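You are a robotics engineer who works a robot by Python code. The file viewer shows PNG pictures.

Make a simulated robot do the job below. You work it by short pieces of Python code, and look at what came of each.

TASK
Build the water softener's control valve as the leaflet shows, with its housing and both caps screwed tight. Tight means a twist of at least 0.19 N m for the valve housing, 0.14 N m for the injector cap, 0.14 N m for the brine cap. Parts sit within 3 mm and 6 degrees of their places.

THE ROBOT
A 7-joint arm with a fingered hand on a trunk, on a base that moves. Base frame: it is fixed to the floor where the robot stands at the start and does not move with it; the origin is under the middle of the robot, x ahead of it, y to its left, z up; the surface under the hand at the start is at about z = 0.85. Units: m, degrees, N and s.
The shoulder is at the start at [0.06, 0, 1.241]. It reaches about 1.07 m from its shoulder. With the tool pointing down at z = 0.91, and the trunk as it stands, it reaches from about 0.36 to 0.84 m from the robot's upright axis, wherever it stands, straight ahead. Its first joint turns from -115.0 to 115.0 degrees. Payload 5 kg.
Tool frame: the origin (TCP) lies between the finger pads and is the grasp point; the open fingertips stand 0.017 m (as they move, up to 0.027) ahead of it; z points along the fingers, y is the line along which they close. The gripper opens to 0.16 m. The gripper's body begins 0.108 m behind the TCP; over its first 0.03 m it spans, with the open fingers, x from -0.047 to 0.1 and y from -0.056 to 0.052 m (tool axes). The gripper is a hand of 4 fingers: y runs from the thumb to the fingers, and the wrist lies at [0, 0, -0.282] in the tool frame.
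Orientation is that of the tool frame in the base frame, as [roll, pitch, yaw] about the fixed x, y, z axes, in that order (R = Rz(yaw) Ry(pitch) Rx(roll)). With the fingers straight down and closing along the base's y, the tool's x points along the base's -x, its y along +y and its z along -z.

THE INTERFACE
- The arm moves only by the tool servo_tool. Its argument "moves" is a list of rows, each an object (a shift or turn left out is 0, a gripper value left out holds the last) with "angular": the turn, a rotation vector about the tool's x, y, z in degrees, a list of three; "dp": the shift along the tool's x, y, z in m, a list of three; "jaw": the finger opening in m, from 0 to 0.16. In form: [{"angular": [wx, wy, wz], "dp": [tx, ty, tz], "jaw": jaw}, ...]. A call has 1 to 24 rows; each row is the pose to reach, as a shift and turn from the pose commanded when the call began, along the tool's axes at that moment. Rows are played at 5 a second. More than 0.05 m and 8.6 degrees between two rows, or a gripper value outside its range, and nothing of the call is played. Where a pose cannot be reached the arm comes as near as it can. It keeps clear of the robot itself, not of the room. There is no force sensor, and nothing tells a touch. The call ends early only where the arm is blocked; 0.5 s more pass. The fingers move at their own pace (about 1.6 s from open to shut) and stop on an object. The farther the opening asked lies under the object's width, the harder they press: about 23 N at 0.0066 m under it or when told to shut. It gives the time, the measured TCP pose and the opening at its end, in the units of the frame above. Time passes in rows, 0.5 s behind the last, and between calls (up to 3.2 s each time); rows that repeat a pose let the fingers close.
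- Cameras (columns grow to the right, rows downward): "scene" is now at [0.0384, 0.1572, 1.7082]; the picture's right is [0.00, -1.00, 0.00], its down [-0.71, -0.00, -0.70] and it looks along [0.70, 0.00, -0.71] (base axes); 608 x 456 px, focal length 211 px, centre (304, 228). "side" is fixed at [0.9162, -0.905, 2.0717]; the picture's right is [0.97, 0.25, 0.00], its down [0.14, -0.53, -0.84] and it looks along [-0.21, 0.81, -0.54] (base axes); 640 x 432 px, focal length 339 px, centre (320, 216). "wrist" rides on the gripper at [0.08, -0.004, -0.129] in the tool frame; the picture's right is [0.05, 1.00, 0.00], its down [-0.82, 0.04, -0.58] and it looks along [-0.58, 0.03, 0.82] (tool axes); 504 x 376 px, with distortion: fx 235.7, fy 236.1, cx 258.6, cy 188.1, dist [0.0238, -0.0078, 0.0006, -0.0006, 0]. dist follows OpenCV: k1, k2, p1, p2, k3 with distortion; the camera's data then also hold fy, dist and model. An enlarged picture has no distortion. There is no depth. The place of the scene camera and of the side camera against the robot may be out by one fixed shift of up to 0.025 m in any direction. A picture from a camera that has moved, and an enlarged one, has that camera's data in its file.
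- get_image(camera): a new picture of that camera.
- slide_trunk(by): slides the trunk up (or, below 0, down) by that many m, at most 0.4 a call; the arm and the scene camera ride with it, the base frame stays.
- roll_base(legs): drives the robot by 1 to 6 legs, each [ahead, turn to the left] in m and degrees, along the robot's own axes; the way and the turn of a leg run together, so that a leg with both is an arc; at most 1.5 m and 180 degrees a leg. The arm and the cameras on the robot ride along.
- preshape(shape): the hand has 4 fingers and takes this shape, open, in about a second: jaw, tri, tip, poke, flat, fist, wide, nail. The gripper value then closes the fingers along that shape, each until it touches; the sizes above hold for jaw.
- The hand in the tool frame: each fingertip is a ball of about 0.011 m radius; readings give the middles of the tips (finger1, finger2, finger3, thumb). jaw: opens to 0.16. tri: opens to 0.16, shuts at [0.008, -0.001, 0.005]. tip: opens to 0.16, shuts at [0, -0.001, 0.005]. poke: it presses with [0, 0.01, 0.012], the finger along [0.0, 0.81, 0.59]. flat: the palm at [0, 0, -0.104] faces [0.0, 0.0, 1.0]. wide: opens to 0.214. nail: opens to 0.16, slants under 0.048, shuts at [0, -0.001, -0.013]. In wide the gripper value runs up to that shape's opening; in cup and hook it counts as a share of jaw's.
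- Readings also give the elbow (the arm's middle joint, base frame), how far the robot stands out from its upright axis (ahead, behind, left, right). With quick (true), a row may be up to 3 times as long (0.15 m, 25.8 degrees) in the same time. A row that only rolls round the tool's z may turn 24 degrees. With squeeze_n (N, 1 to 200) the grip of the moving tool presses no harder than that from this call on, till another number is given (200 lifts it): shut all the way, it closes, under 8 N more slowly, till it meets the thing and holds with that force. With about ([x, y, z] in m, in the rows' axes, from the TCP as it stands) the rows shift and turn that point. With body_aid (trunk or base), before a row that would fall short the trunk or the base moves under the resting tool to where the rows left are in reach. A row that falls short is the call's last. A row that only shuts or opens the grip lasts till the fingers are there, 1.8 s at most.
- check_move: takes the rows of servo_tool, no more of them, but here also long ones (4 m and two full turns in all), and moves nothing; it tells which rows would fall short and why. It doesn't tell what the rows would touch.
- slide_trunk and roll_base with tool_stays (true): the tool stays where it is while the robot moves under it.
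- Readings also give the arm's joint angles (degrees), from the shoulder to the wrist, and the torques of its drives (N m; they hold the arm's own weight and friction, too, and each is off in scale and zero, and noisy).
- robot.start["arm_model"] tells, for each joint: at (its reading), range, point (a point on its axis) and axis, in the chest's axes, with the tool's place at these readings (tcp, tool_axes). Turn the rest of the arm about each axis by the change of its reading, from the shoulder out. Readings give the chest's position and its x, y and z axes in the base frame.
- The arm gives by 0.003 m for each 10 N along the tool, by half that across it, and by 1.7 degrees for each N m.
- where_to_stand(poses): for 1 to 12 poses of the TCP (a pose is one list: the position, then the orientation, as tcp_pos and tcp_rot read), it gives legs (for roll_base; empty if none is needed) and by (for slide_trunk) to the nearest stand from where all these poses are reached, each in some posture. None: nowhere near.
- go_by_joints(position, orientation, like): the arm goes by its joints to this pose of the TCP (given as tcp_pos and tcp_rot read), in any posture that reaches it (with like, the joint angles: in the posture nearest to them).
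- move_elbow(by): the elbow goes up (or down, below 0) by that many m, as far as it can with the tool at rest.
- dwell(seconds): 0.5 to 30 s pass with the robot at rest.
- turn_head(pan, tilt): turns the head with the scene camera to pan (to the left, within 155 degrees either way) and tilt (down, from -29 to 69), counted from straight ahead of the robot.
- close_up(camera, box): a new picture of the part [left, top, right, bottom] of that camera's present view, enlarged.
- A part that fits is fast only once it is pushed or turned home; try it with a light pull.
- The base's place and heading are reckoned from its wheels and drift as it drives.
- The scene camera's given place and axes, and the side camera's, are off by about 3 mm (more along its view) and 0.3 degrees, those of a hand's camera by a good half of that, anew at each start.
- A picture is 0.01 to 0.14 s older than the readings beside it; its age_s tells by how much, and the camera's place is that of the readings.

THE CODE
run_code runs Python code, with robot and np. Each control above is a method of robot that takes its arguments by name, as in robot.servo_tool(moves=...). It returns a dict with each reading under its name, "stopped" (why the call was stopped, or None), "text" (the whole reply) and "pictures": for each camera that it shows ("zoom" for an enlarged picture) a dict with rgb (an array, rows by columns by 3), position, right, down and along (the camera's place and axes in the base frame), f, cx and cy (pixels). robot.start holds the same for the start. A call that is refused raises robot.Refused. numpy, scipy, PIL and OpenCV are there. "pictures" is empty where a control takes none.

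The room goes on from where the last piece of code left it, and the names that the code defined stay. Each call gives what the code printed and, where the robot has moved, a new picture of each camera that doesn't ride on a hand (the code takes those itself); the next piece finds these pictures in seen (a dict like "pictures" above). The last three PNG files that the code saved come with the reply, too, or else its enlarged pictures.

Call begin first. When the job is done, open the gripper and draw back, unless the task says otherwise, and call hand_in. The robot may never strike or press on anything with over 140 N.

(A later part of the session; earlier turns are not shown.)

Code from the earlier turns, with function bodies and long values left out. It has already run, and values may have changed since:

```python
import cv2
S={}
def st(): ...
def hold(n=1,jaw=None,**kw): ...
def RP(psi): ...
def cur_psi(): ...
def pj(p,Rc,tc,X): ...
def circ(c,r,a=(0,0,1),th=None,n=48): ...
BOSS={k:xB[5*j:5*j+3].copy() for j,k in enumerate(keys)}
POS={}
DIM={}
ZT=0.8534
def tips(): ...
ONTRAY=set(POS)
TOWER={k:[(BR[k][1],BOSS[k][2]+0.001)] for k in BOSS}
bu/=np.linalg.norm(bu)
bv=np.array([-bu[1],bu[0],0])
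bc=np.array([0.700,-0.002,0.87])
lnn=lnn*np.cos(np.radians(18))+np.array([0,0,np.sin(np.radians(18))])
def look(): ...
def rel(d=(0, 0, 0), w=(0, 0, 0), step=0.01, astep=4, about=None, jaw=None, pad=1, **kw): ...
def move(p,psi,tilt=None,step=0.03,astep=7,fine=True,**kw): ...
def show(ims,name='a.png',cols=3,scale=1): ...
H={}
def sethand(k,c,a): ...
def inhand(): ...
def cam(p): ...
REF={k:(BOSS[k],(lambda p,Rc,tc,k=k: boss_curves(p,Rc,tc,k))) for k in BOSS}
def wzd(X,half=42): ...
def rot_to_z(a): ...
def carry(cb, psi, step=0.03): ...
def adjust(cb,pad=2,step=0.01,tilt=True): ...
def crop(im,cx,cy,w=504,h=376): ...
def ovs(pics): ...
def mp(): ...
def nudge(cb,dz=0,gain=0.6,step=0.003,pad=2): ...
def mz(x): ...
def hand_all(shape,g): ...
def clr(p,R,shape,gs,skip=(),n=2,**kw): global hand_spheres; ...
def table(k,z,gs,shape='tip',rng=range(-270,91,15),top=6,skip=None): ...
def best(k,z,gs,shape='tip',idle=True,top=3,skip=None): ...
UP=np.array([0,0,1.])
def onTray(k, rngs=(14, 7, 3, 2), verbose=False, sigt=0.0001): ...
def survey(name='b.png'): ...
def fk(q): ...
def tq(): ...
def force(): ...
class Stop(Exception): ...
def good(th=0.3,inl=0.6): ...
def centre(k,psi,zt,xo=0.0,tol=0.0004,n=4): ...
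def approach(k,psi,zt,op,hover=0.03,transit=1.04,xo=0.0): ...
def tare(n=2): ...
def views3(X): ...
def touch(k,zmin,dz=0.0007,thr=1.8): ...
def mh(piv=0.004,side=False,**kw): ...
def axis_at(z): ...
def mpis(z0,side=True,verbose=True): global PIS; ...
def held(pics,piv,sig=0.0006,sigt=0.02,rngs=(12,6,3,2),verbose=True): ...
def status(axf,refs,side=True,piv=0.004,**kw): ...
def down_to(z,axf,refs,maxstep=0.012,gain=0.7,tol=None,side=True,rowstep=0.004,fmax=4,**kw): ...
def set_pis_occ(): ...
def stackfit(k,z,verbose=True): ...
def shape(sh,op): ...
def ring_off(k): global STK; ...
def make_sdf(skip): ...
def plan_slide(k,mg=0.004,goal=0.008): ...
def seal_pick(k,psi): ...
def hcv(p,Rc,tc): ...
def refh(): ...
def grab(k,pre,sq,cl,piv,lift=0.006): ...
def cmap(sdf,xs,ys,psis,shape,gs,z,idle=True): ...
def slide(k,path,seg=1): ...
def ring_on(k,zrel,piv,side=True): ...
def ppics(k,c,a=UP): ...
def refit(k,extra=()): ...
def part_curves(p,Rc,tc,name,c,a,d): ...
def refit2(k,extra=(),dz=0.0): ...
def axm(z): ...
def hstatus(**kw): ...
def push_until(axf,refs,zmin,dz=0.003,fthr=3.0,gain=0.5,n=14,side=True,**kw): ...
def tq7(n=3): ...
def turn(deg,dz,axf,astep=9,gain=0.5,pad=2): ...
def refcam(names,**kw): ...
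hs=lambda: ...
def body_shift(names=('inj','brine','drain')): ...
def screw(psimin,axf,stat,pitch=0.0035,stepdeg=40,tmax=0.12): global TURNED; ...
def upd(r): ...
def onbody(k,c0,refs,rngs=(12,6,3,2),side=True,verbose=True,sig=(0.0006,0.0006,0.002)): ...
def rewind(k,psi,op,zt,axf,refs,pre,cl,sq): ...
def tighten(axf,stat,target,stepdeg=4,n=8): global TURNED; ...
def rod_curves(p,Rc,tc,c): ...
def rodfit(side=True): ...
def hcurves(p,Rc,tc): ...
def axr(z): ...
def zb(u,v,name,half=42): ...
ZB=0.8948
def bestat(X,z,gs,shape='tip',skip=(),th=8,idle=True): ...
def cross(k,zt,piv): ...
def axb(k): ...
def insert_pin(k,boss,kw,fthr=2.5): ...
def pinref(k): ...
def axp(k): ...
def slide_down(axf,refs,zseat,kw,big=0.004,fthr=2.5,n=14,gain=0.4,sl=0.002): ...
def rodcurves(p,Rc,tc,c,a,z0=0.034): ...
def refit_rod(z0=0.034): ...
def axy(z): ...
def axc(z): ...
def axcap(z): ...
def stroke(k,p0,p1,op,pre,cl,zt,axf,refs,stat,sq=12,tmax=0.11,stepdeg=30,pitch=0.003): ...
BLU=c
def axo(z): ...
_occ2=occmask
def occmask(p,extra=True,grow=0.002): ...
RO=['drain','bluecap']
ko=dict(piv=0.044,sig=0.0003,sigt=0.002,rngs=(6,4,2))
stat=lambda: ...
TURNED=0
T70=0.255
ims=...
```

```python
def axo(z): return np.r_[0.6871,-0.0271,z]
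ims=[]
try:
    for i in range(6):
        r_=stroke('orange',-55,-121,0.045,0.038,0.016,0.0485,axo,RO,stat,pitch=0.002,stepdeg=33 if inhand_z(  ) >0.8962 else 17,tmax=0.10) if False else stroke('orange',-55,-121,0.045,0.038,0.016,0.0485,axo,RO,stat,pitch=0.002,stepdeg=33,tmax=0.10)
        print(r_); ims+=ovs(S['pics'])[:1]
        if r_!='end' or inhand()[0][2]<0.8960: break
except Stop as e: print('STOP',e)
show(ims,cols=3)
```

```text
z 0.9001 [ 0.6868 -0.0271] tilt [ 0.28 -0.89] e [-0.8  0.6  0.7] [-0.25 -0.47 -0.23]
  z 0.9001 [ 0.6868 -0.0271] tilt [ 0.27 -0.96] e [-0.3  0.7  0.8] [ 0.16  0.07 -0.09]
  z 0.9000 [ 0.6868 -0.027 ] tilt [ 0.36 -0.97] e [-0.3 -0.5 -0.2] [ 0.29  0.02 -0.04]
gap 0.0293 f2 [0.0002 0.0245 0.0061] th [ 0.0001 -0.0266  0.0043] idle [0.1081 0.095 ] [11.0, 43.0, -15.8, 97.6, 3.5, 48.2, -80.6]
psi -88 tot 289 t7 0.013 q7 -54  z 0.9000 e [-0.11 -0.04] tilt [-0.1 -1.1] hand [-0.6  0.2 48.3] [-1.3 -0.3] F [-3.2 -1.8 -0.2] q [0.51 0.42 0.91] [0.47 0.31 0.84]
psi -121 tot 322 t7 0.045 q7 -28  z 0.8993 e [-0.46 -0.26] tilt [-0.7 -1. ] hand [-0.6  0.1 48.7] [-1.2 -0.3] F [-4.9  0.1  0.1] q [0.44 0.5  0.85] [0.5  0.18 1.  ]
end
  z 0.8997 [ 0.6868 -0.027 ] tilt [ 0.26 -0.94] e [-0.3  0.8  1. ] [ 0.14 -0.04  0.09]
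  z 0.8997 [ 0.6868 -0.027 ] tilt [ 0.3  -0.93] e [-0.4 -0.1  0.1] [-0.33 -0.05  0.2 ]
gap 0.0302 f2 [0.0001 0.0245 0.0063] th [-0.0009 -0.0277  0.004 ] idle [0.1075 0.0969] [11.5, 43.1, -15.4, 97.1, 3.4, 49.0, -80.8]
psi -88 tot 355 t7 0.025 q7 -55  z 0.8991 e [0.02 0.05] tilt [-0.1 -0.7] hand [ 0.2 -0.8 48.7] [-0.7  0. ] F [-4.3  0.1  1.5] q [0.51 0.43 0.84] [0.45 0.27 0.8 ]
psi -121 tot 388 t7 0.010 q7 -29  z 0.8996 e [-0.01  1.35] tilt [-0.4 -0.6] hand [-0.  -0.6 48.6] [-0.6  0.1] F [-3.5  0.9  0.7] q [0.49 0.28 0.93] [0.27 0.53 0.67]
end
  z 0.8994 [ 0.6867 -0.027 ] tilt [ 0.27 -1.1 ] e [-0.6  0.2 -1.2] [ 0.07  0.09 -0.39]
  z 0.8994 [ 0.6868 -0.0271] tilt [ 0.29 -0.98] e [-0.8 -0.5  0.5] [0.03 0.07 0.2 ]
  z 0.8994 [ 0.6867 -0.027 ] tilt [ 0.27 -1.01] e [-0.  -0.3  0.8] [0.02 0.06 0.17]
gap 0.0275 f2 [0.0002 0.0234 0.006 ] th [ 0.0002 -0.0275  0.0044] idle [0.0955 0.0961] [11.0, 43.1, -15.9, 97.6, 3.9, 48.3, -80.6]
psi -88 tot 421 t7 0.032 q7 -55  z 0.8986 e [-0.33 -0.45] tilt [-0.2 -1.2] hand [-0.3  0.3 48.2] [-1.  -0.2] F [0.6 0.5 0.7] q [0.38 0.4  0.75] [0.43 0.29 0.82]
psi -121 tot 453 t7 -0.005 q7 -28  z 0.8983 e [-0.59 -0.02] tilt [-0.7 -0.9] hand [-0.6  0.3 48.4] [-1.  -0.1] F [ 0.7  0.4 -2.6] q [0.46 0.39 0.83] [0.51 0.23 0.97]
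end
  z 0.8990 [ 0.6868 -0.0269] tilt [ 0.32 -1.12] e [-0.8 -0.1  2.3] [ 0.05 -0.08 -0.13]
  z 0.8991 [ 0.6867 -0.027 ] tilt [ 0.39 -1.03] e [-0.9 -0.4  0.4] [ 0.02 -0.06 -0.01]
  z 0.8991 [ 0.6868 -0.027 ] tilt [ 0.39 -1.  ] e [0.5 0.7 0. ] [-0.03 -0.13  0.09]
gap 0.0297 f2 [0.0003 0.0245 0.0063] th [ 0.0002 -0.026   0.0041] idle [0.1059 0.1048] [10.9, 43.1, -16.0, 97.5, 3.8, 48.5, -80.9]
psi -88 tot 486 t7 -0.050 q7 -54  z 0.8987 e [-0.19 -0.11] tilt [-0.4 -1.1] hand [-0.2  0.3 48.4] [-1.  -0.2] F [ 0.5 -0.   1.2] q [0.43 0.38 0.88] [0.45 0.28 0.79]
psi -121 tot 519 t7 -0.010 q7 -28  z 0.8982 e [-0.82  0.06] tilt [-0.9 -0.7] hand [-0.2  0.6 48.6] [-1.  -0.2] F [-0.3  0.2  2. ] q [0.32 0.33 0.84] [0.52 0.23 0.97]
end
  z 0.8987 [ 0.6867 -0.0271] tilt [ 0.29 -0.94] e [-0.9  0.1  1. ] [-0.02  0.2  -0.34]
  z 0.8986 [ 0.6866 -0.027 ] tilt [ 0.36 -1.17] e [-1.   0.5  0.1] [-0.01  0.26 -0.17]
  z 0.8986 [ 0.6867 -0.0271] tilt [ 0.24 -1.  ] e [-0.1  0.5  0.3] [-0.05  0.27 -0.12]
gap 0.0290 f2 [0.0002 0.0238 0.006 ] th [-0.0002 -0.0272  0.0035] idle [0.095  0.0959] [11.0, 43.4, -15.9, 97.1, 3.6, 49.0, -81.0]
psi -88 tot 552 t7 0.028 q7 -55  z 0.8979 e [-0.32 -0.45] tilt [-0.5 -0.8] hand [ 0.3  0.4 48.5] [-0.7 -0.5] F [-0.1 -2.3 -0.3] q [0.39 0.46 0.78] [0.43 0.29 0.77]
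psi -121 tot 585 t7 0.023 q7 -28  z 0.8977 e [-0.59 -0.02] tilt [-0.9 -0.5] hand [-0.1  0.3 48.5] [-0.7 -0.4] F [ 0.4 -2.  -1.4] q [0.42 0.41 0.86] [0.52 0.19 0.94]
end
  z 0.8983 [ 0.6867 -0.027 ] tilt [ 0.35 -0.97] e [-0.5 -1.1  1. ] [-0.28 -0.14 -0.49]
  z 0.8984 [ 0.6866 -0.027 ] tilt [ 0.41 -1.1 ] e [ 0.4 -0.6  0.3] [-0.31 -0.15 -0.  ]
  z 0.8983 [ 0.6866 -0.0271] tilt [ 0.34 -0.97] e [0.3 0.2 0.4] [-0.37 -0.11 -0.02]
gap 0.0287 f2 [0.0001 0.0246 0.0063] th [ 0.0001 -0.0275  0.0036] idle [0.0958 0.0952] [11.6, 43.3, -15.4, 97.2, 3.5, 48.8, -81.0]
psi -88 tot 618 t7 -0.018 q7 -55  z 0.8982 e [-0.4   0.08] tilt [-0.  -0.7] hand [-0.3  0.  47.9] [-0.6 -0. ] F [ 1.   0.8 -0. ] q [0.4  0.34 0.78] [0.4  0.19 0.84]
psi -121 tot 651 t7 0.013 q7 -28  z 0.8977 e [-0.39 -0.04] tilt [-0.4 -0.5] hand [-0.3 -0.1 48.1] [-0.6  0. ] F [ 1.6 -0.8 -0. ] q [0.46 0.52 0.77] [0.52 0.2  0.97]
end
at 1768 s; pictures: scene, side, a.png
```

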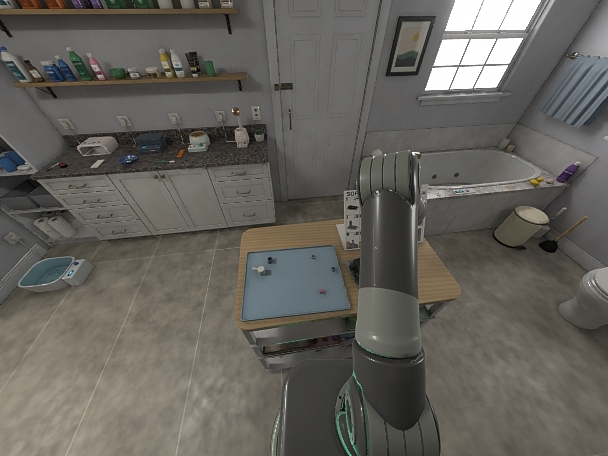

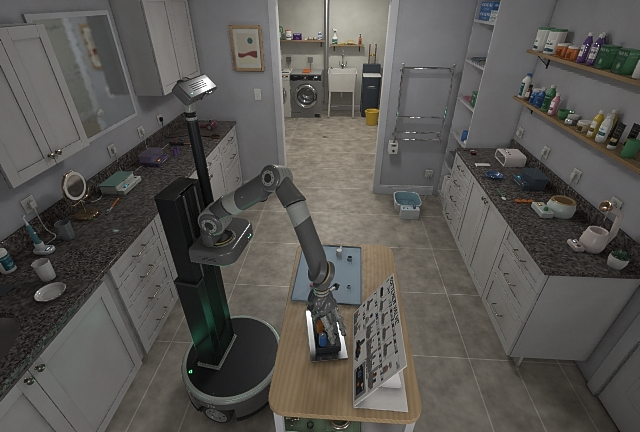

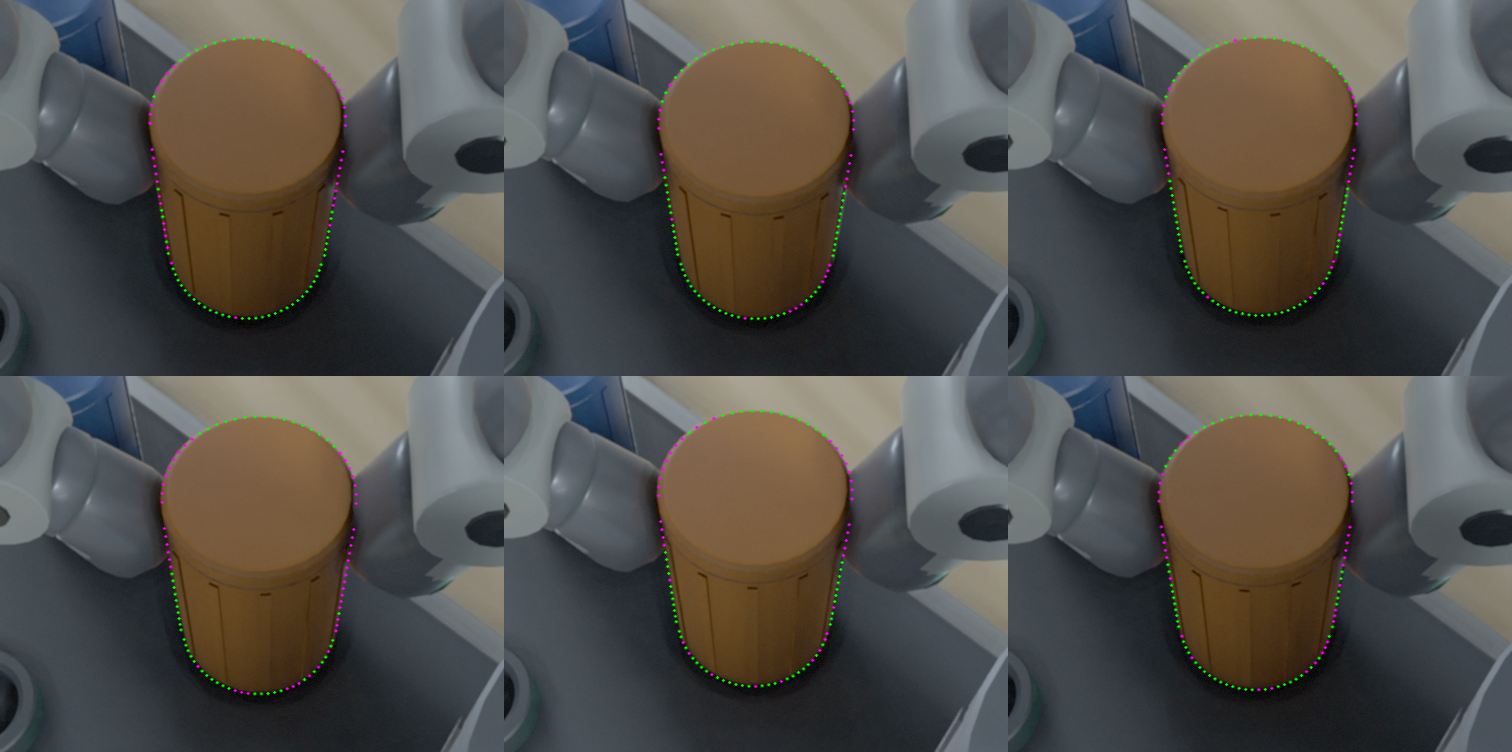

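```python
ims=[]
try:
    for i in range(8):
        late=TURNED>=960
        r_=stroke('orange',-55,-121,0.045,0.038,0.016,0.0485,axo,RO,stat,pitch=0.002,stepdeg=11 if late else 33,tmax=0.09,sq=15 if late else 12)
        print(r_); ims+=ovs(S['pics'])[:1]
        if r_!='end': break
except Stop as e: print('STOP',e)
show(ims[-2:]+ovs(S['pics'])[1:],cols=3)
```

```text
z 0.8980 [ 0.6866 -0.0271] tilt [ 0.36 -0.96] e [-1.8 -1.   1.1] [-0.02  0.15 -0.17]
  z 0.8980 [ 0.6867 -0.0271] tilt [ 0.33 -0.91] e [-0.9 -1.   0.3] [-0.04  0.12  0.11]
  z 0.8980 [ 0.6867 -0.027 ] tilt [ 0.27 -0.99] e [0.1 0.1 0.3] [-0.1   0.17  0.13]
gap 0.0285 f2 [-0.0005  0.0238  0.006 ] th [ 0.0002 -0.027   0.0048] idle [0.1033 0.0954] [10.9, 43.1, -16.1, 97.6, 4.3, 48.3, -81.1]
psi -88 tot 684 t7 -0.003 q7 -54  z 0.8976 e [-0.18 -0.1 ] tilt [ 0.  -1.1] hand [-0.5  0.2 48.4] [-1.  0.] F [0.9 0.5 0.9] q [0.46 0.43 0.83] [0.45 0.21 0.78]
psi -121 tot 717 t7 -0.005 q7 -29  z 0.8969 e [-0.52 -0.2 ] tilt [-0.7 -1. ] hand [-0.3  0.1 48.9] [-0.9  0.1] F [ 1.7  1.1 -1.9] q [0.4  0.52 0.75] [0.48 0.22 0.97]
end
  z 0.8975 [ 0.6867 -0.0271] tilt [ 0.36 -0.92] e [-0.7  0.9  0.6] [-0.18  0.03 -0.23]
  z 0.8975 [ 0.6867 -0.027 ] tilt [ 0.33 -1.03] e [-0.9  0.6  0.8] [-0.16  0.03 -0.15]
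  z 0.8975 [ 0.6867 -0.0271] tilt [ 0.28 -0.95] e [ 1.  -0.3  0.1] [-0.09  0.05 -0.23]
gap 0.0293 f2 [-0.0001  0.0255  0.0059] th [-0.0004 -0.0274  0.0038] idle [0.0964 0.0948] [10.8, 43.2, -16.4, 97.6, 4.7, 48.5, -81.9]
psi -88 tot 750 t7 0.010 q7 -55  z 0.8967 e [-0.32  0.53] tilt [-0.1 -0.8] hand [-1.7  0.8 48.6] [-0.8 -0.1] F [ 0.9 -1.7 -0.6] q [0.44 0.47 0.78] [0.43 0.27 0.8 ]
psi -121 tot 783 t7 0.025 q7 -27  z 0.8966 e [-0.41  0.05] tilt [-0.3 -0.7] hand [-1.2  0.7 48.9] [-0.9 -0. ] F [-1.4 -2.6 -1.4] q [0.5  0.41 0.77] [0.49 0.21 0.99]
end
  z 0.8973 [ 0.6868 -0.027 ] tilt [ 0.18 -0.89] e [-0.4 -0.5  1.1] [ 0.37  0.14 -0.29]
  z 0.8973 [ 0.6867 -0.027 ] tilt [ 0.32 -0.89] e [-0.5 -0.4  0.3] [-0.19 -0.4  -0.2 ]
gap 0.0308 f2 [0.0002 0.0241 0.0058] th [-0.0006 -0.0269  0.0042] idle [0.095  0.0947] [11.5, 43.6, -15.3, 96.9, 3.1, 48.9, -80.8]
psi -88 tot 816 t7 -0.035 q7 -55  z 0.8960 e [-0.11  0.33] tilt [-0.5 -0.9] hand [ 0.3  0.1 48.5] [-0.5 -0.4] F [-0.2 -2.1 -1.8] q [0.36 0.88 0.54] [0.45 0.22 0.73]
psi -121 tot 849 t7 0.005 q7 -28  z 0.8966 e [-0.47 -0.09] tilt [-0.7 -0.4] hand [-0.2  0.9 48.3] [-0.5 -0.4] F [ 3.5 -1.4 -1.2] q [0.37 0.43 0.83] [0.56 0.23 0.98]
end
  z 0.8969 [ 0.6868 -0.0272] tilt [ 0.28 -0.86] e [-0.2  0.4  0.4] [ 0.02 -0.28 -0.31]
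gap 0.0284 f2 [0.0005 0.0238 0.0065] th [-0.0001 -0.0263  0.0043] idle [0.0966 0.0952] [11.0, 43.6, -15.9, 97.1, 3.7, 48.7, -81.1]
psi -88 tot 882 t7 -0.050 q7 -55  z 0.8969 e [-0.12 -0.17] tilt [-0.2 -1. ] hand [ 0.2  0.3 47.5] [-0.7 -0.4] F [-0.4  0.2 -0.4] q [0.44 0.49 0.85] [0.42 0.25 0.84]
psi -121 tot 915 t7 0.012 q7 -29  z 0.8959 e [-0.52 -0.04] tilt [-0.8 -0.7] hand [ 0.3  0.4 48. ] [-0.6 -0.4] F [-0.3  0.7 -0.4] q [0.42 0.46 0.8 ] [0.55 0.26 0.95]
end
  z 0.8965 [ 0.6867 -0.0272] tilt [ 0.28 -0.84] e [-1.1  0.3  1. ] [-0.1  -0.29 -0.27]
  z 0.8965 [ 0.6868 -0.0272] tilt [ 0.24 -0.82] e [-0.3 -0.6 -0.2] [-0.1  -0.32  0.24]
  z 0.8965 [ 0.6867 -0.0272] tilt [ 0.33 -0.93] e [-0.3  0.2 -0.1] [-0.14 -0.3   0.17]
gap 0.0302 f2 [-0.0004  0.0236  0.0062] th [-0.0007 -0.0273  0.0046] idle [0.0944 0.0968] [11.0, 43.5, -16.0, 97.1, 3.8, 48.9, -81.0]
psi -88 tot 948 t7 -0.023 q7 -54  z 0.8960 e [ 0.16 -0.34] tilt [-0.3 -1. ] hand [ 0.1 -0.3 48.5] [-0.6 -0.4] F [ 0.3 -0.1 -0.8] q [0.39 0.33 0.91] [0.44 0.29 0.84]
psi -121 tot 981 t7 0.005 q7 -29  z 0.8955 e [-0.3   0.08] tilt [-0.7 -0.7] hand [-0.  -0.2 48.7] [-0.6 -0.4] F [-0.4  2.8 -1.7] q [0.4  0.51 0.78] [0.55 0.24 0.95]
end
  z 0.8961 [ 0.6868 -0.0272] tilt [ 0.24 -0.8 ] e [-0.6  1.   0.5] [-0.   -0.07  0.02]
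  z 0.8961 [ 0.6867 -0.0272] tilt [ 0.26 -0.84] e [-0.7 -0.2  0.5] [ 0.08 -0.03  0.2 ]
  z 0.8960 [ 0.6858 -0.0274] tilt [ 0.22 -0.7 ] e [ 0.3 -0.  -0.3] [ 0.04 -0.03  0.3 ]
gap 0.0298 f2 [0.0006 0.0243 0.0062] th [-0.0008 -0.0269  0.0047] idle [0.0963 0.096 ] [11.0, 43.4, -15.9, 97.4, 3.9, 48.3, -80.7]
psi -66 tot 992 t7 -0.013 q7 -72  z 0.8962 e [ 0.12 -0.07] tilt [ 0. -1.] hand [-0.2 -0.2 47.9] [-0.8 -0.2] F [-1.6  0.2  0.1] q [0.6  0.4  0.87] [0.27 0.41 0.9 ]
psi -77 tot 1003 t7 -0.018 q7 -63  z 0.8960 e [-0.14  0.34] tilt [-0.2 -1. ] hand [-0.1 -0.  47.6] [-0.8 -0.2] F [-0.3  0.6 -0.1] q [0.49 0.43 0.92] [0.23 0.27 0.95]
psi -88 tot 1014 t7 0.050 q7 -54  z 0.8956 e [-0.12 -0.02] tilt [-0.4 -1.1] hand [ 0.1 -0.2 47.4] [-0.7 -0.1] F [-0.6  0.6 -0.2] q [0.46 0.4  0.89] [0.44 0.42 0.75]
psi -99 tot 1025 t7 -0.032 q7 -46  z 0.8962 e [-0.23 -0.34] tilt [-0.4 -0.7] hand [ 0.  -0.1 47.6] [-0.7 -0. ] F [-0.7  0.4  1.1] q [0.45 0.48 0.8 ] [0.59 0.24 0.9 ]
psi -110 tot 1036 t7 0.020 q7 -37  z 0.8960 e [-0.27 -0.15] tilt [-0.5 -0.7] hand [ 0.2 -0.2 48.1] [-0.7  0. ] F [-0.2  2.9  1.2] q [0.45 0.46 0.8 ] [0.54 0.28 0.95]
psi -121 tot 1047 t7 -0.028 q7 -29  z 0.8951 e [-0.44 -0.03] tilt [-0.7 -0.4] hand [-0.  -0.2 48.3] [-0.7  0.1] F [ 0.8  1.4 -1.3] q [0.39 0.54 0.76] [0.5  0.2  0.98]
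end
  z 0.8957 [ 0.6868 -0.0272] tilt [ 0.14 -0.66] e [-1.4  0.8  0.6] [-0.1   0.35 -0.36]
  z 0.8958 [ 0.6867 -0.0272] tilt [ 0.35 -0.76] e [-0.4 -0.  -0.2] [-0.15 -0.27  0.16]
gap 0.0302 f2 [0.0008 0.0237 0.0057] th [ 0.0006 -0.0274  0.004 ] idle [0.1082 0.104 ] [10.8, 43.7, -16.2, 97.1, 4.2, 48.8, -81.1]
psi -66 tot 1058 t7 0.035 q7 -72  z 0.8957 e [-0.05 -0.06] tilt [ 0.  -0.9] hand [-0.3 -0.2 48.4] [-0.6 -0.2] F [-0.1 -0.2  0.9] q [0.56 0.42 0.91] [0.24 0.39 0.89]
psi -77 tot 1069 t7 0.083 q7 -63  z 0.8953 e [-0.15  0.48] tilt [ 0.  -0.8] hand [-0.1 -0.3 48. ] [-0.6 -0.1] F [-3.3 -2.6  0.6] q [0.52 0.4  0.9 ] [0.23 0.65 0.89]
psi -88 tot 1080 t7 0.156 q7 -54  z 0.8961 e [ 0.4  -0.05] tilt [-0.1 -0.9] hand [-0.9 -0.3 47.8] [-0.6 -0.1] F [-0.7 -1.5  1. ] q [0.44 0.53 0.82] [0.41 0.27 0.81]
torque
at 1877 s; pictures: scene, side, a.png
```

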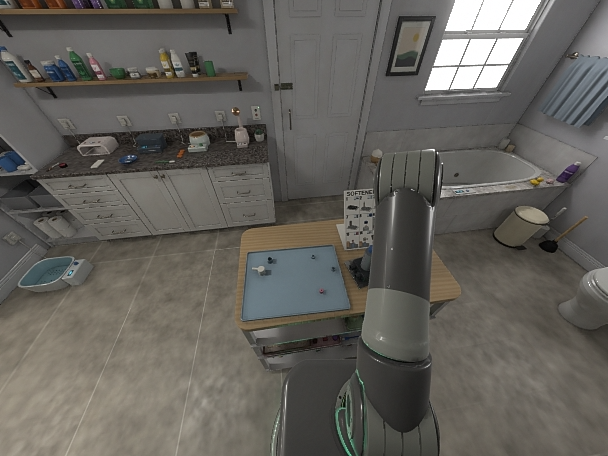

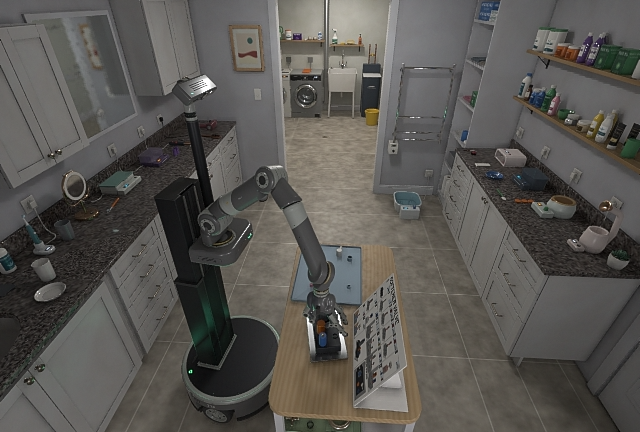

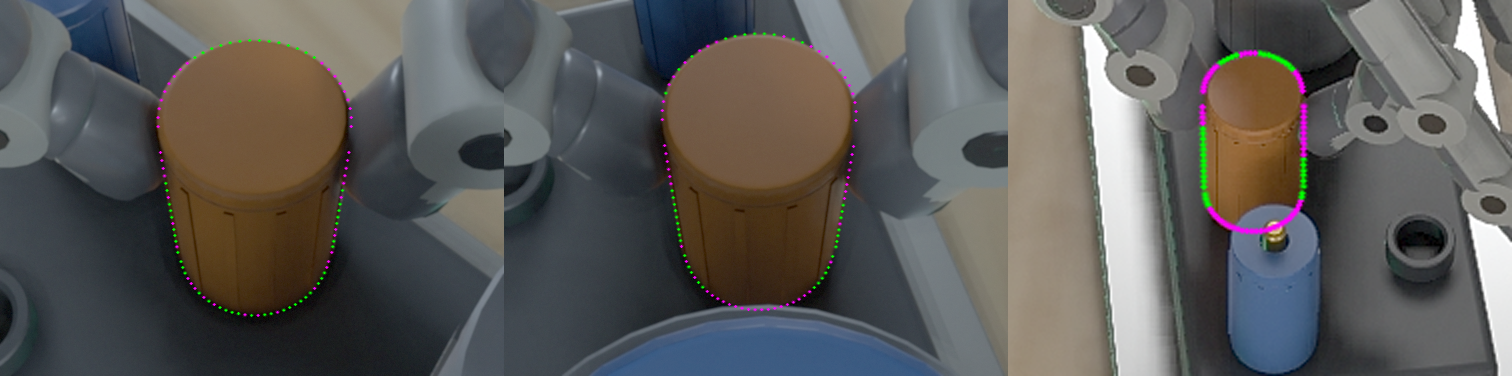

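```python
ims=tighten(axo,stat,0.25,stepdeg=4,n=6)
t1=tq7(20); print('final',t1-T70,tips())
if t1-T70>0.23:
    hold(4,jaw=0.045,squeeze_n=200); H.clear(); look(); t0=tq7(20); print('zero',t0,'=> torque',t1-t0)
show(ims,cols=3)
```

```text
psi -87.9 tot 1080 torque 0.160  z 0.8962 e [0.3  0.03] tilt [-0.  -0.9] hand [-1.  -0.3 47.8] [-0.6  0. ] F [-0.7 -1.5  1. ] q [0.44 0.47 0.8 ] [0.42 0.23 0.82]
psi -92.1 tot 1084 torque 0.182  z 0.8959 e [ 0.02 -0.32] tilt [ 0.2 -0.9] hand [-0.9 -0.1 48. ] [-0.6  0.1] F [-3.  -0.6 -1.6] q [0.46 0.49 0.81] [0.46 0.23 0.89]
psi -95.9 tot 1088 torque 0.243  z 0.8959 e [-0.05 -0.31] tilt [ 0.1 -0.9] hand [-1.3 -0.1 48.1] [-0.6  0.2] F [-3.3 -1.2 -0.7] q [0.46 0.58 0.77] [0.55 0.28 0.95]
psi -99.9 tot 1092 torque 0.176  z 0.8957 e [-0.05 -0.37] tilt [-0.1 -1. ] hand [-1.5  0.  48.2] [-0.6  0.2] F [ 0.6 -1.9  0.2] q [0.47 0.71 0.7 ] [0.55 0.27 0.95]
psi -104.1 tot 1096 torque 0.223  z 0.8955 e [-0.17 -0.28] tilt [ 0.2 -1. ] hand [-1.7  0.2 48.4] [-0.5  0.3] F [-3.9 -1.3  1.6] q [0.51 0.5  0.86] [0.6  0.19 0.96]
psi -107.9 tot 1100 torque 0.272  z 0.8955 e [-0.23 -0.17] tilt [-0.  -1.1] hand [-1.7  0.4 48.5] [-0.4  0.4] F [-0.1 -0.2 -0.3] q [0.49 0.45 0.8 ] [0.49 0.29 0.94]
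final 0.23150000000000004 gap 0.0289 f2 [0.0008 0.0237 0.0057] th [ 0.0006 -0.0274  0.004 ] idle [0.0957 0.104 ]
zero 0.25250000000000006 => torque 0.23399999999999999
at 1911 s; pictures: scene, side, a.png
```

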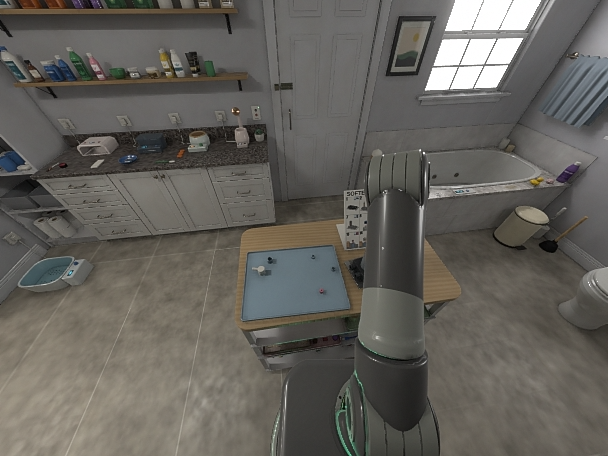

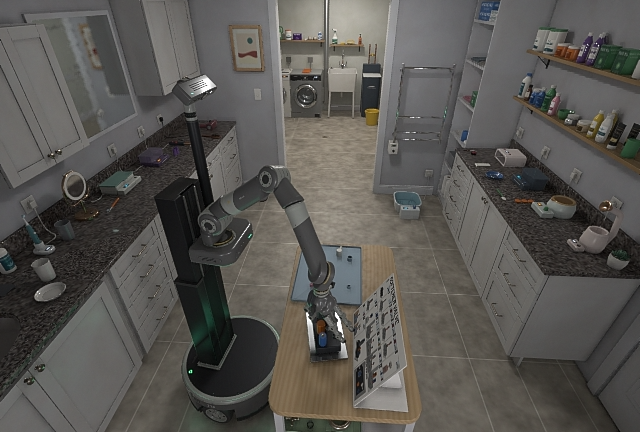

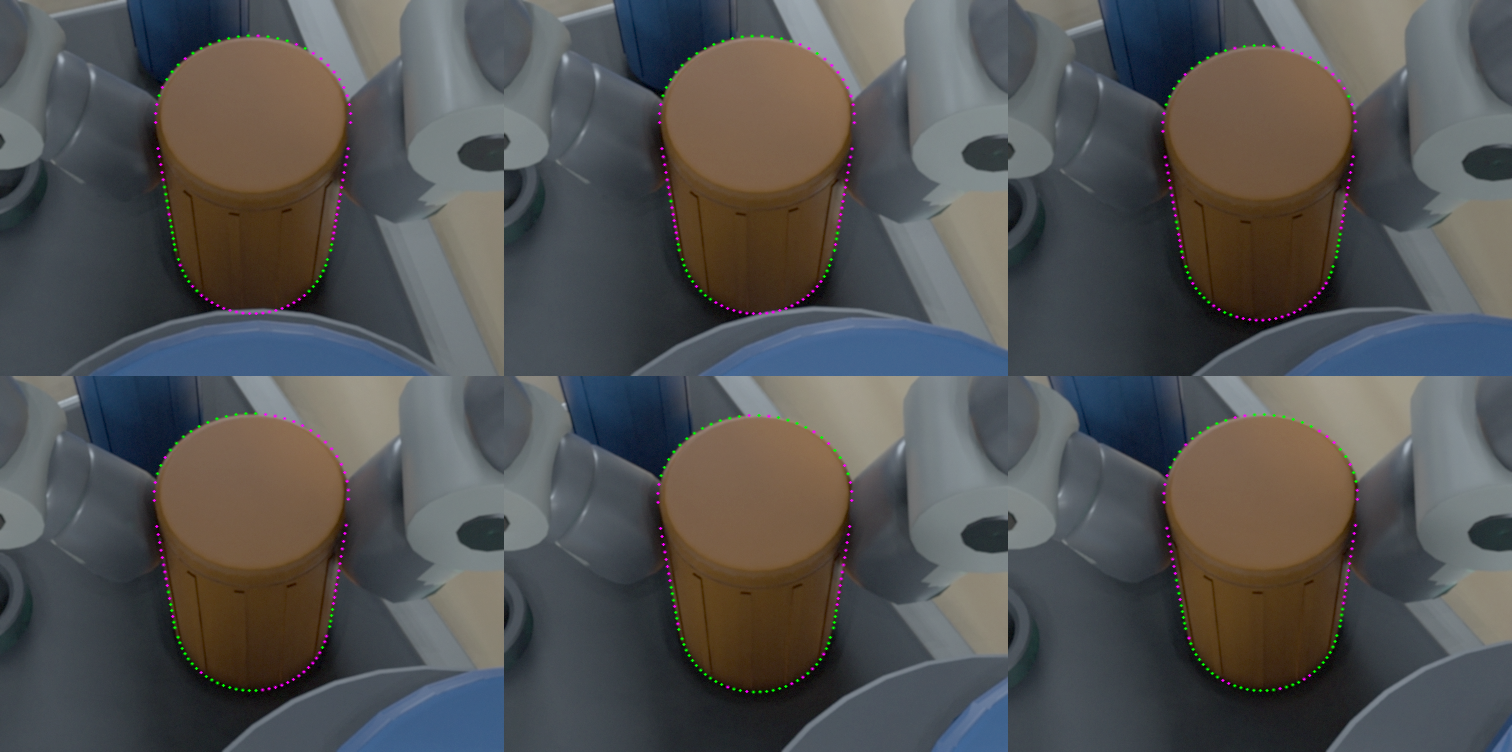

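```python
rel([0,0,0.035],step=0.006,pad=2)
c,a=onbody('orange',axo(ZB+0.0005),RO,rngs=(6,4,2)); ORA=c
TOWER['inj']=[(0.0174,0.9475)]
rel([0,0,0.10],step=0.015,pad=1)
def scan(X,z,gs,sh,skip,rng=range(-300,60,10),th=-2,R0=None):
    print(sh,z,' | '.join('%d: %d %s/%s'%((ps,)+c) for ps in rng for c in [clr(np.r_[X[:2],z],RP(ps),sh,gs,skip=skip,n=1)[0]] if c[0]>=th))
scan(BOSS['drain'],0.908,(0.007,0.022),'nail',('drain',),range(-300,60,5))
scan(BOSS['drain'],0.918,(0.011,0.024),'tip',('drain',),range(-300,60,5))
scan(BOSS['drain'],0.926,(0.027,0.040),'tip',('drain',),range(-300,60,5))
print(bc,bu,bv,lnn)
```

```text
orange c [ 0.6872 -0.0272  0.8953] tilt [ 0.1 -0.6] dr 0.05 q [0.7  0.46 0.81] sd [0.08 0.11 0.21] [0.12 0.19]
nail 0.908 -250: -2 Tinj/f21 | -195: -1 Tbrine/f21 | -190: 3 Tbrine/f21 | -185: 8 Tbrine/f21 | -180: 12 Tbrine/f3in | -175: 13 body/f20 | -170: 13 body/f20 | -165: 9 Tmain/th2 | -160: 5 Tmain/th2 | -155: 1 Tmain/th2 | -150: -2 Tmain/th2 | -10: -2 body/f1in
tip 0.918 -250: -2 Tinj/f21 | -195: -1 Tbrine/f21 | -190: 3 Tbrine/f21 | -185: 6 body/f20 | -180: 6 body/f20 | -175: 6 body/f20 | -170: 6 body/f20 | -165: 6 body/f20 | -160: 6 body/f20 | -155: 6 body/f20 | -150: 5 Tmain/th2 | -145: 4 Tmain/th2 | -140: 2 leaf/f10 | -10: 1 Tbrine/th1 | -5: 3 Tmain/f12
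tip 0.926 -250: -2 Tinj/f21 | -195: -1 Tbrine/f21 | -190: 4 Tbrine/f21 | -185: 8 Tbrine/f21 | -180: 12 Tbrine/f21 | -175: 14 body/f20 | -170: 14 body/f20 | -165: 10 Tmain/th2 | -160: 6 Tmain/th2 | -155: 3 Tmain/th2 | -150: 0 Tmain/th2 | -145: -1 Tmain/th2 | -140: -1 Tmain/th2 | -10: 1 Tbrine/th1 | -5: 3 Tmain/f12
[ 0.7   -0.002  0.87 ] [ 0.3562 -0.9344  0.    ] [0.9344 0.3562 0.    ] [-0.9366 -0.1652  0.309 ]
at 1915 s; pictures: scene, side, 6488_zoom.png, 6489_zoom.png, 6490_zoom.png
```

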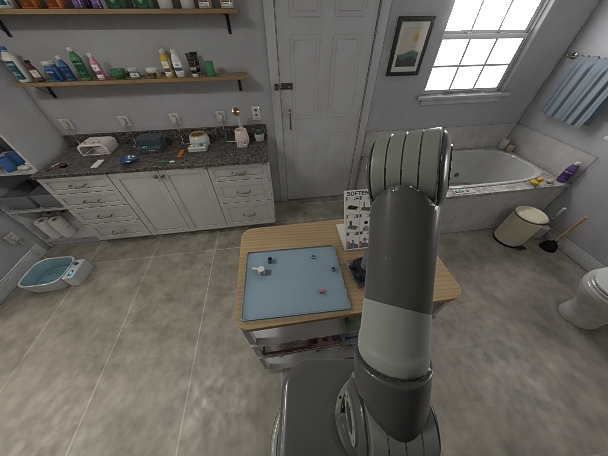

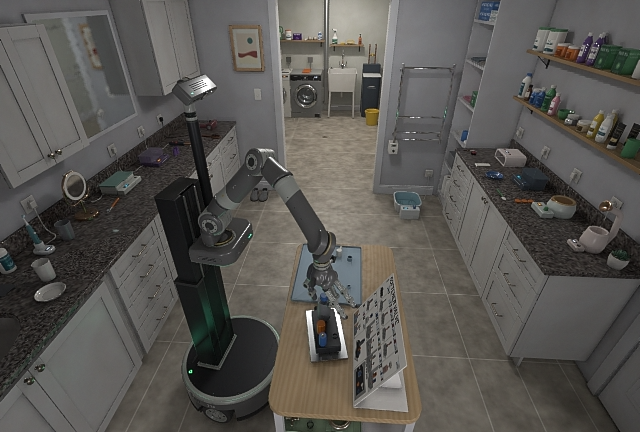

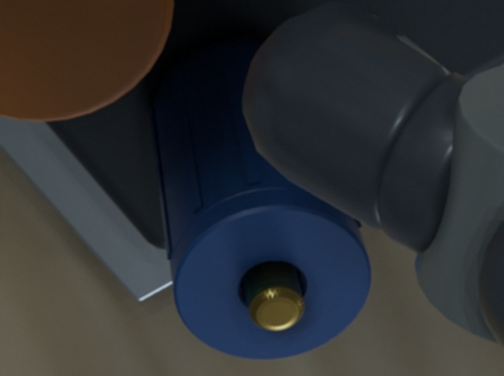

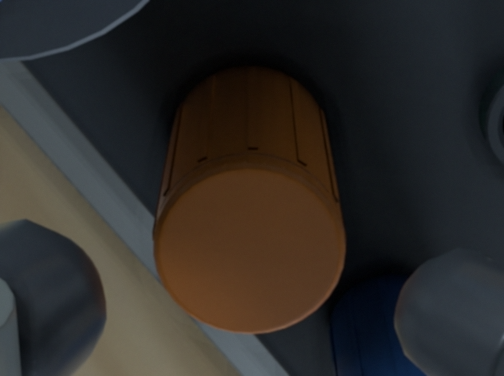

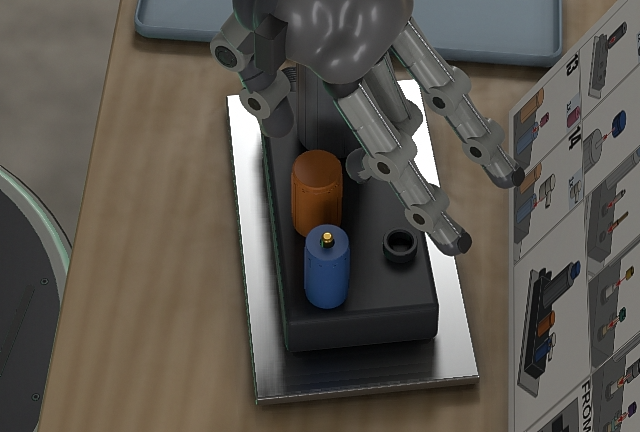

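```python
best('pink',ZT+0.013,(0.028,0.007),'nail',idle=True,top=2)
k='pink'; psi=-175
print(clr(np.r_[POS[k][:2],ZT+0.013],RP(psi),'nail',(0.028,0.007),skip=(k,),n=3))
cands=[(clr(np.r_[POS[k][:2],ZT+0.013],RP(ps),'nail',(0.028,0.007),skip=(k,),n=1)[0][0],ps) for ps in range(-210,-60,5)]
print(cands); psi=max(cands,key=lambda t:min(t[0],12)-abs(t[1]+175)*0.02)[1]; print(psi)
try:
    move(np.r_[POS[k][:2],1.075],psi,fine=False); shape('nail',0.028); hold(2)
    c,a,pics=approach(k,psi,0.0130,0.028,hover=0.03,transit=1.04)
except Stop as e: print('STOP',e)
show(ovs(S['pics'])+[S['w']['rgb']],cols=2)
```

```text
pink nail idle-in -115: 8 rim/f3in | -20: 45 rim/th1 | 10: 39 rim/th1
[(-4, 'rim', 'f1in'), (53, 'body', 'f10'), (62, 'sockthroat', 'f1in')]
[(-8, -210), (-4, -205), (-5, -200), (-7, -195), (-7, -190), (-7, -185), (-6, -180), (-4, -175), (-3, -170), (-5, -165), (-6, -160), (-7, -155), (-7, -150), (-6, -145), (-4, -140), (-4, -135), (-4, -130), (-1, -125), (2, -120), (8, -115), (3, -110), (-3, -105), (-4, -100), (0, -95), (7, -90), (16, -85), (24, -80), (24, -75), (25, -70), (26, -65)]
-85
at [0.564  0.2587 1.0745] err [ 0.5 -0.5  0.5] [ 0.1  -0.03  0.02] q [-35.3, 13.7, -28.6, 123.7, -4.5, 52.1, -16.0]
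at [0.5656 0.257  1.0451] err [-1.   1.2  0. ] [ 0.12 -0.16  0.05] q [-33.5, 17.1, -27.4, 124.8, -0.5, 47.3, -17.3]
high [ 1.1 -0.8  0.2] [0.94 0.14 0.98]
at [0.5641 0.2576 0.8964] err [ 0.4  0.6 -0. ] [ 0.11 -0.17  0.02] q [-23.6, 36.1, -16.2, 125.7, 20.2, 24.9, -23.9]
hover [ 0.7 -1.  -0.2] [0.87 0.16 0.96]
 e [ 0.18 -0.99 -4.47] lev [0.05 0.3  0.12] q [0.8  0.19 0.85] F [-0.3 -0.3  1.2]
 e [ 0.01 -0.08 -1.73] lev [0.03 0.36 0.01] q [0.82 0.34 0.82] F [ 0.7 -0.4  1.1]
 e [-0.03 -0.2   0.27] lev [0.06 0.32 0.05] q [0.83 0.24 0.94] F [ 1.2  0.3 -0.5]
at 1929 s; pictures: scene, side, a.png
```

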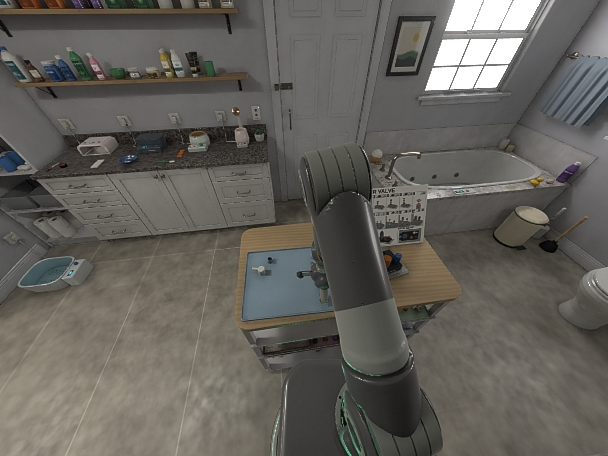

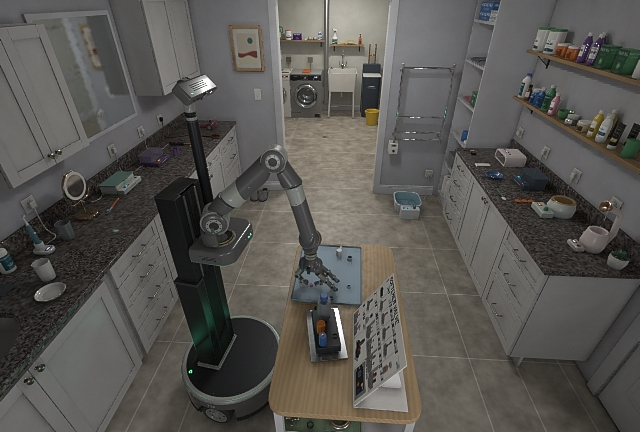

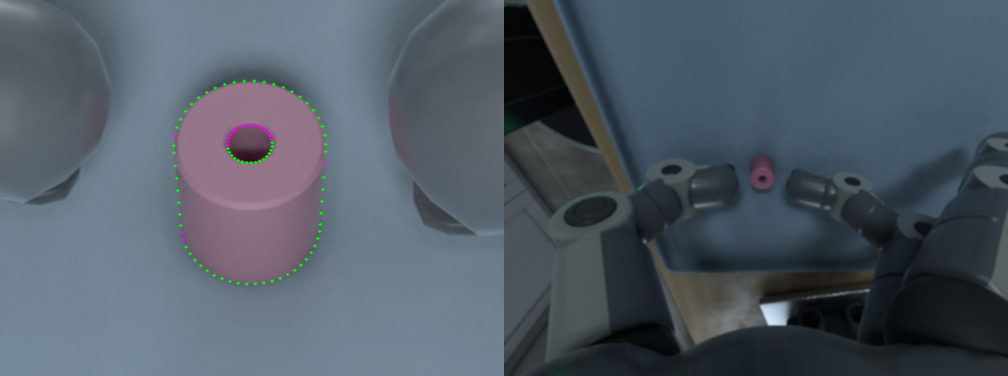

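```python
try:
    hold(2,jaw=0.023); hold(2,jaw=0.019); hold(2,jaw=0.015)
    grab('pink',None,5,0.0,0.014,lift=0.004); ims=S['g_ims']; h0=H['c'].copy()
    for i in range(2):
        rel([0.003*(-1)**i,0,0],pad=7); c,a=mh(0.014,sig=0.0002,sigt=0.05,verbose=False)
except Stop as e: print('STOP',e)
show(S['g_ims']+ovs(S['pics'])+[S['w']['rgb']],cols=2)
```

```text
closed gap 0.0072 f2 [-0.0003  0.014  -0.0116] th [-0.0005 -0.0175 -0.0142] idle [0.1008 0.1021] [0.6 0.8 1. ]
  on tray: hand [ 0.9 -0.9 11.4] [0.5 0.1] [0.51 0.18 0.96]
pink c [0.5643 0.2577 0.8573] tilt [0.45 0.08] dr -0.04 q [0.56 0.14 0.92] sd [0.05 0.34 0.54] [0.21 0.38]
   hand c [ 0.96 -1.08 11.65] a [0.01 0.72] gap 0.0072 f2 [ 0.      0.0144 -0.0108] th [-0.0005 -0.0175 -0.0142] idle [0.1008 0.1021]
   hand c [ 0.94 -1.09 11.64] a [0.04 0.81] gap 0.0072 f2 [ 0.      0.0144 -0.0108] th [-0.0005 -0.0175 -0.0142] idle [0.1008 0.1021]
   hand c [ 0.96 -1.07 11.64] a [-0.04  0.69] gap 0.0072 f2 [ 0.      0.0144 -0.0108] th [-0.0005 -0.0175 -0.0142] idle [0.1008 0.1021]
at 1939 s; pictures: scene, side, a.png
```

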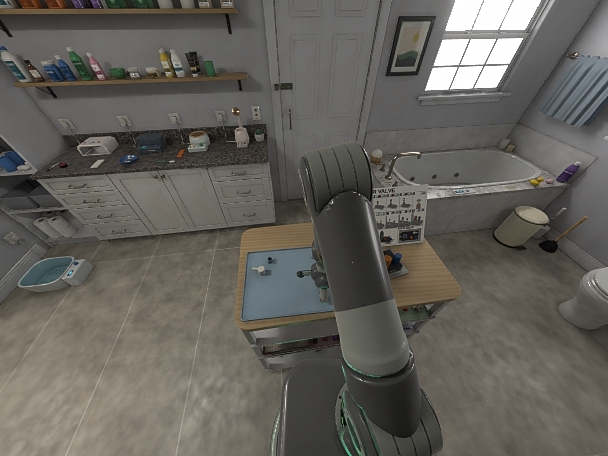

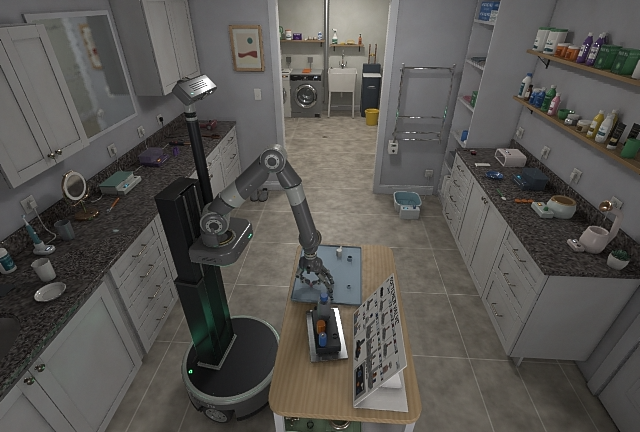

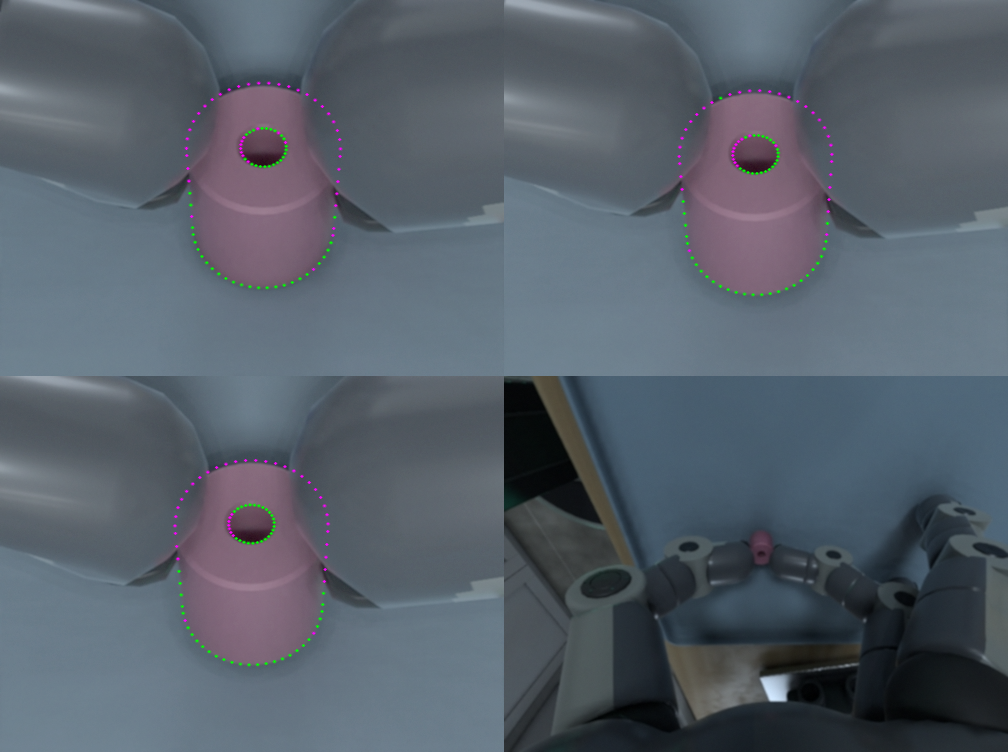

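```python
REF['orange']=(np.r_[ORA[:2],0.925],lambda p,Rc,tc: part_curves(p,Rc,tc,'orange',np.r_[0.6870,-0.0276,ZB+0.0002],UP,np.array(DIM['orange'])),0.026)
RD_=['drain','orange','bluecap']; S['sideocc']=[]
try:
    ONTRAY.discard('pink')
    rel([0,0,0.07],step=0.012,pad=0)
    move(np.r_[S['p'][:2],1.08],psi,fine=False)
    carry(np.r_[BOSS['brine'][:2]+[0.005,-0.01],1.065],-62)
    carry(np.r_[BOSS['brine'][:2]+[0.005,-0.01],0.985],-62,step=0.015); tare(1)
    for i in range(3):
        status(axb('brine'),RD_,piv=0.010,sig=0.0007,sigt=0.02); hold(1); look()
    ims=ovs(S['pics'])+S['ovr']
except Stop as e: print('STOP',e)
show(ims,cols=3)
```

```text
at [0.5656 0.2577 1.0811] err [-0.6  0.5 -1.1] [-0.05 -0.02  0.13] q [-35.9, 13.1, -29.6, 123.3, -5.0, 53.1, -16.4]
at [ 0.7142 -0.0937  1.0766] err [-0.3  1.3  0.1] [-0.04  0.15 -0.05] q [10.7, 39.7, -25.7, 83.6, -0.2, 71.0, -86.5]
at [ 0.7141 -0.0918  0.9961] err [-0.2 -0.6  0.5] [ 0.05 -0.18 -0.04] q [11.4, 45.9, -24.3, 85.8, 5.6, 61.8, -85.4]
z 0.9815 e [-5.59  9.73] tilt [ 3.1 -0.8] hand [ 0.7 -1.2 13.3] [-2.2  2.8] F [0. 0. 0.] q [0.51 0.21 0.89] [0.68 0.24 0.89]
z 0.9814 e [-5.64  9.8 ] tilt [ 3.4 -0.8] hand [ 0.6 -1.2 13.4] [-2.3  3.1] F [ 0.5  0.2 -1.3] q [0.51 0.3  0.91] [0.7  0.28 0.87]
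z 0.9815 e [-5.7   9.87] tilt [ 3.5 -0.8] hand [ 0.6 -1.2 13.5] [-2.4  3.2] F [-0.1  0.7 -1. ] q [0.52 0.22 0.85] [0.68 0.24 0.88]
at 1949 s; pictures: scene, side, a.png
```

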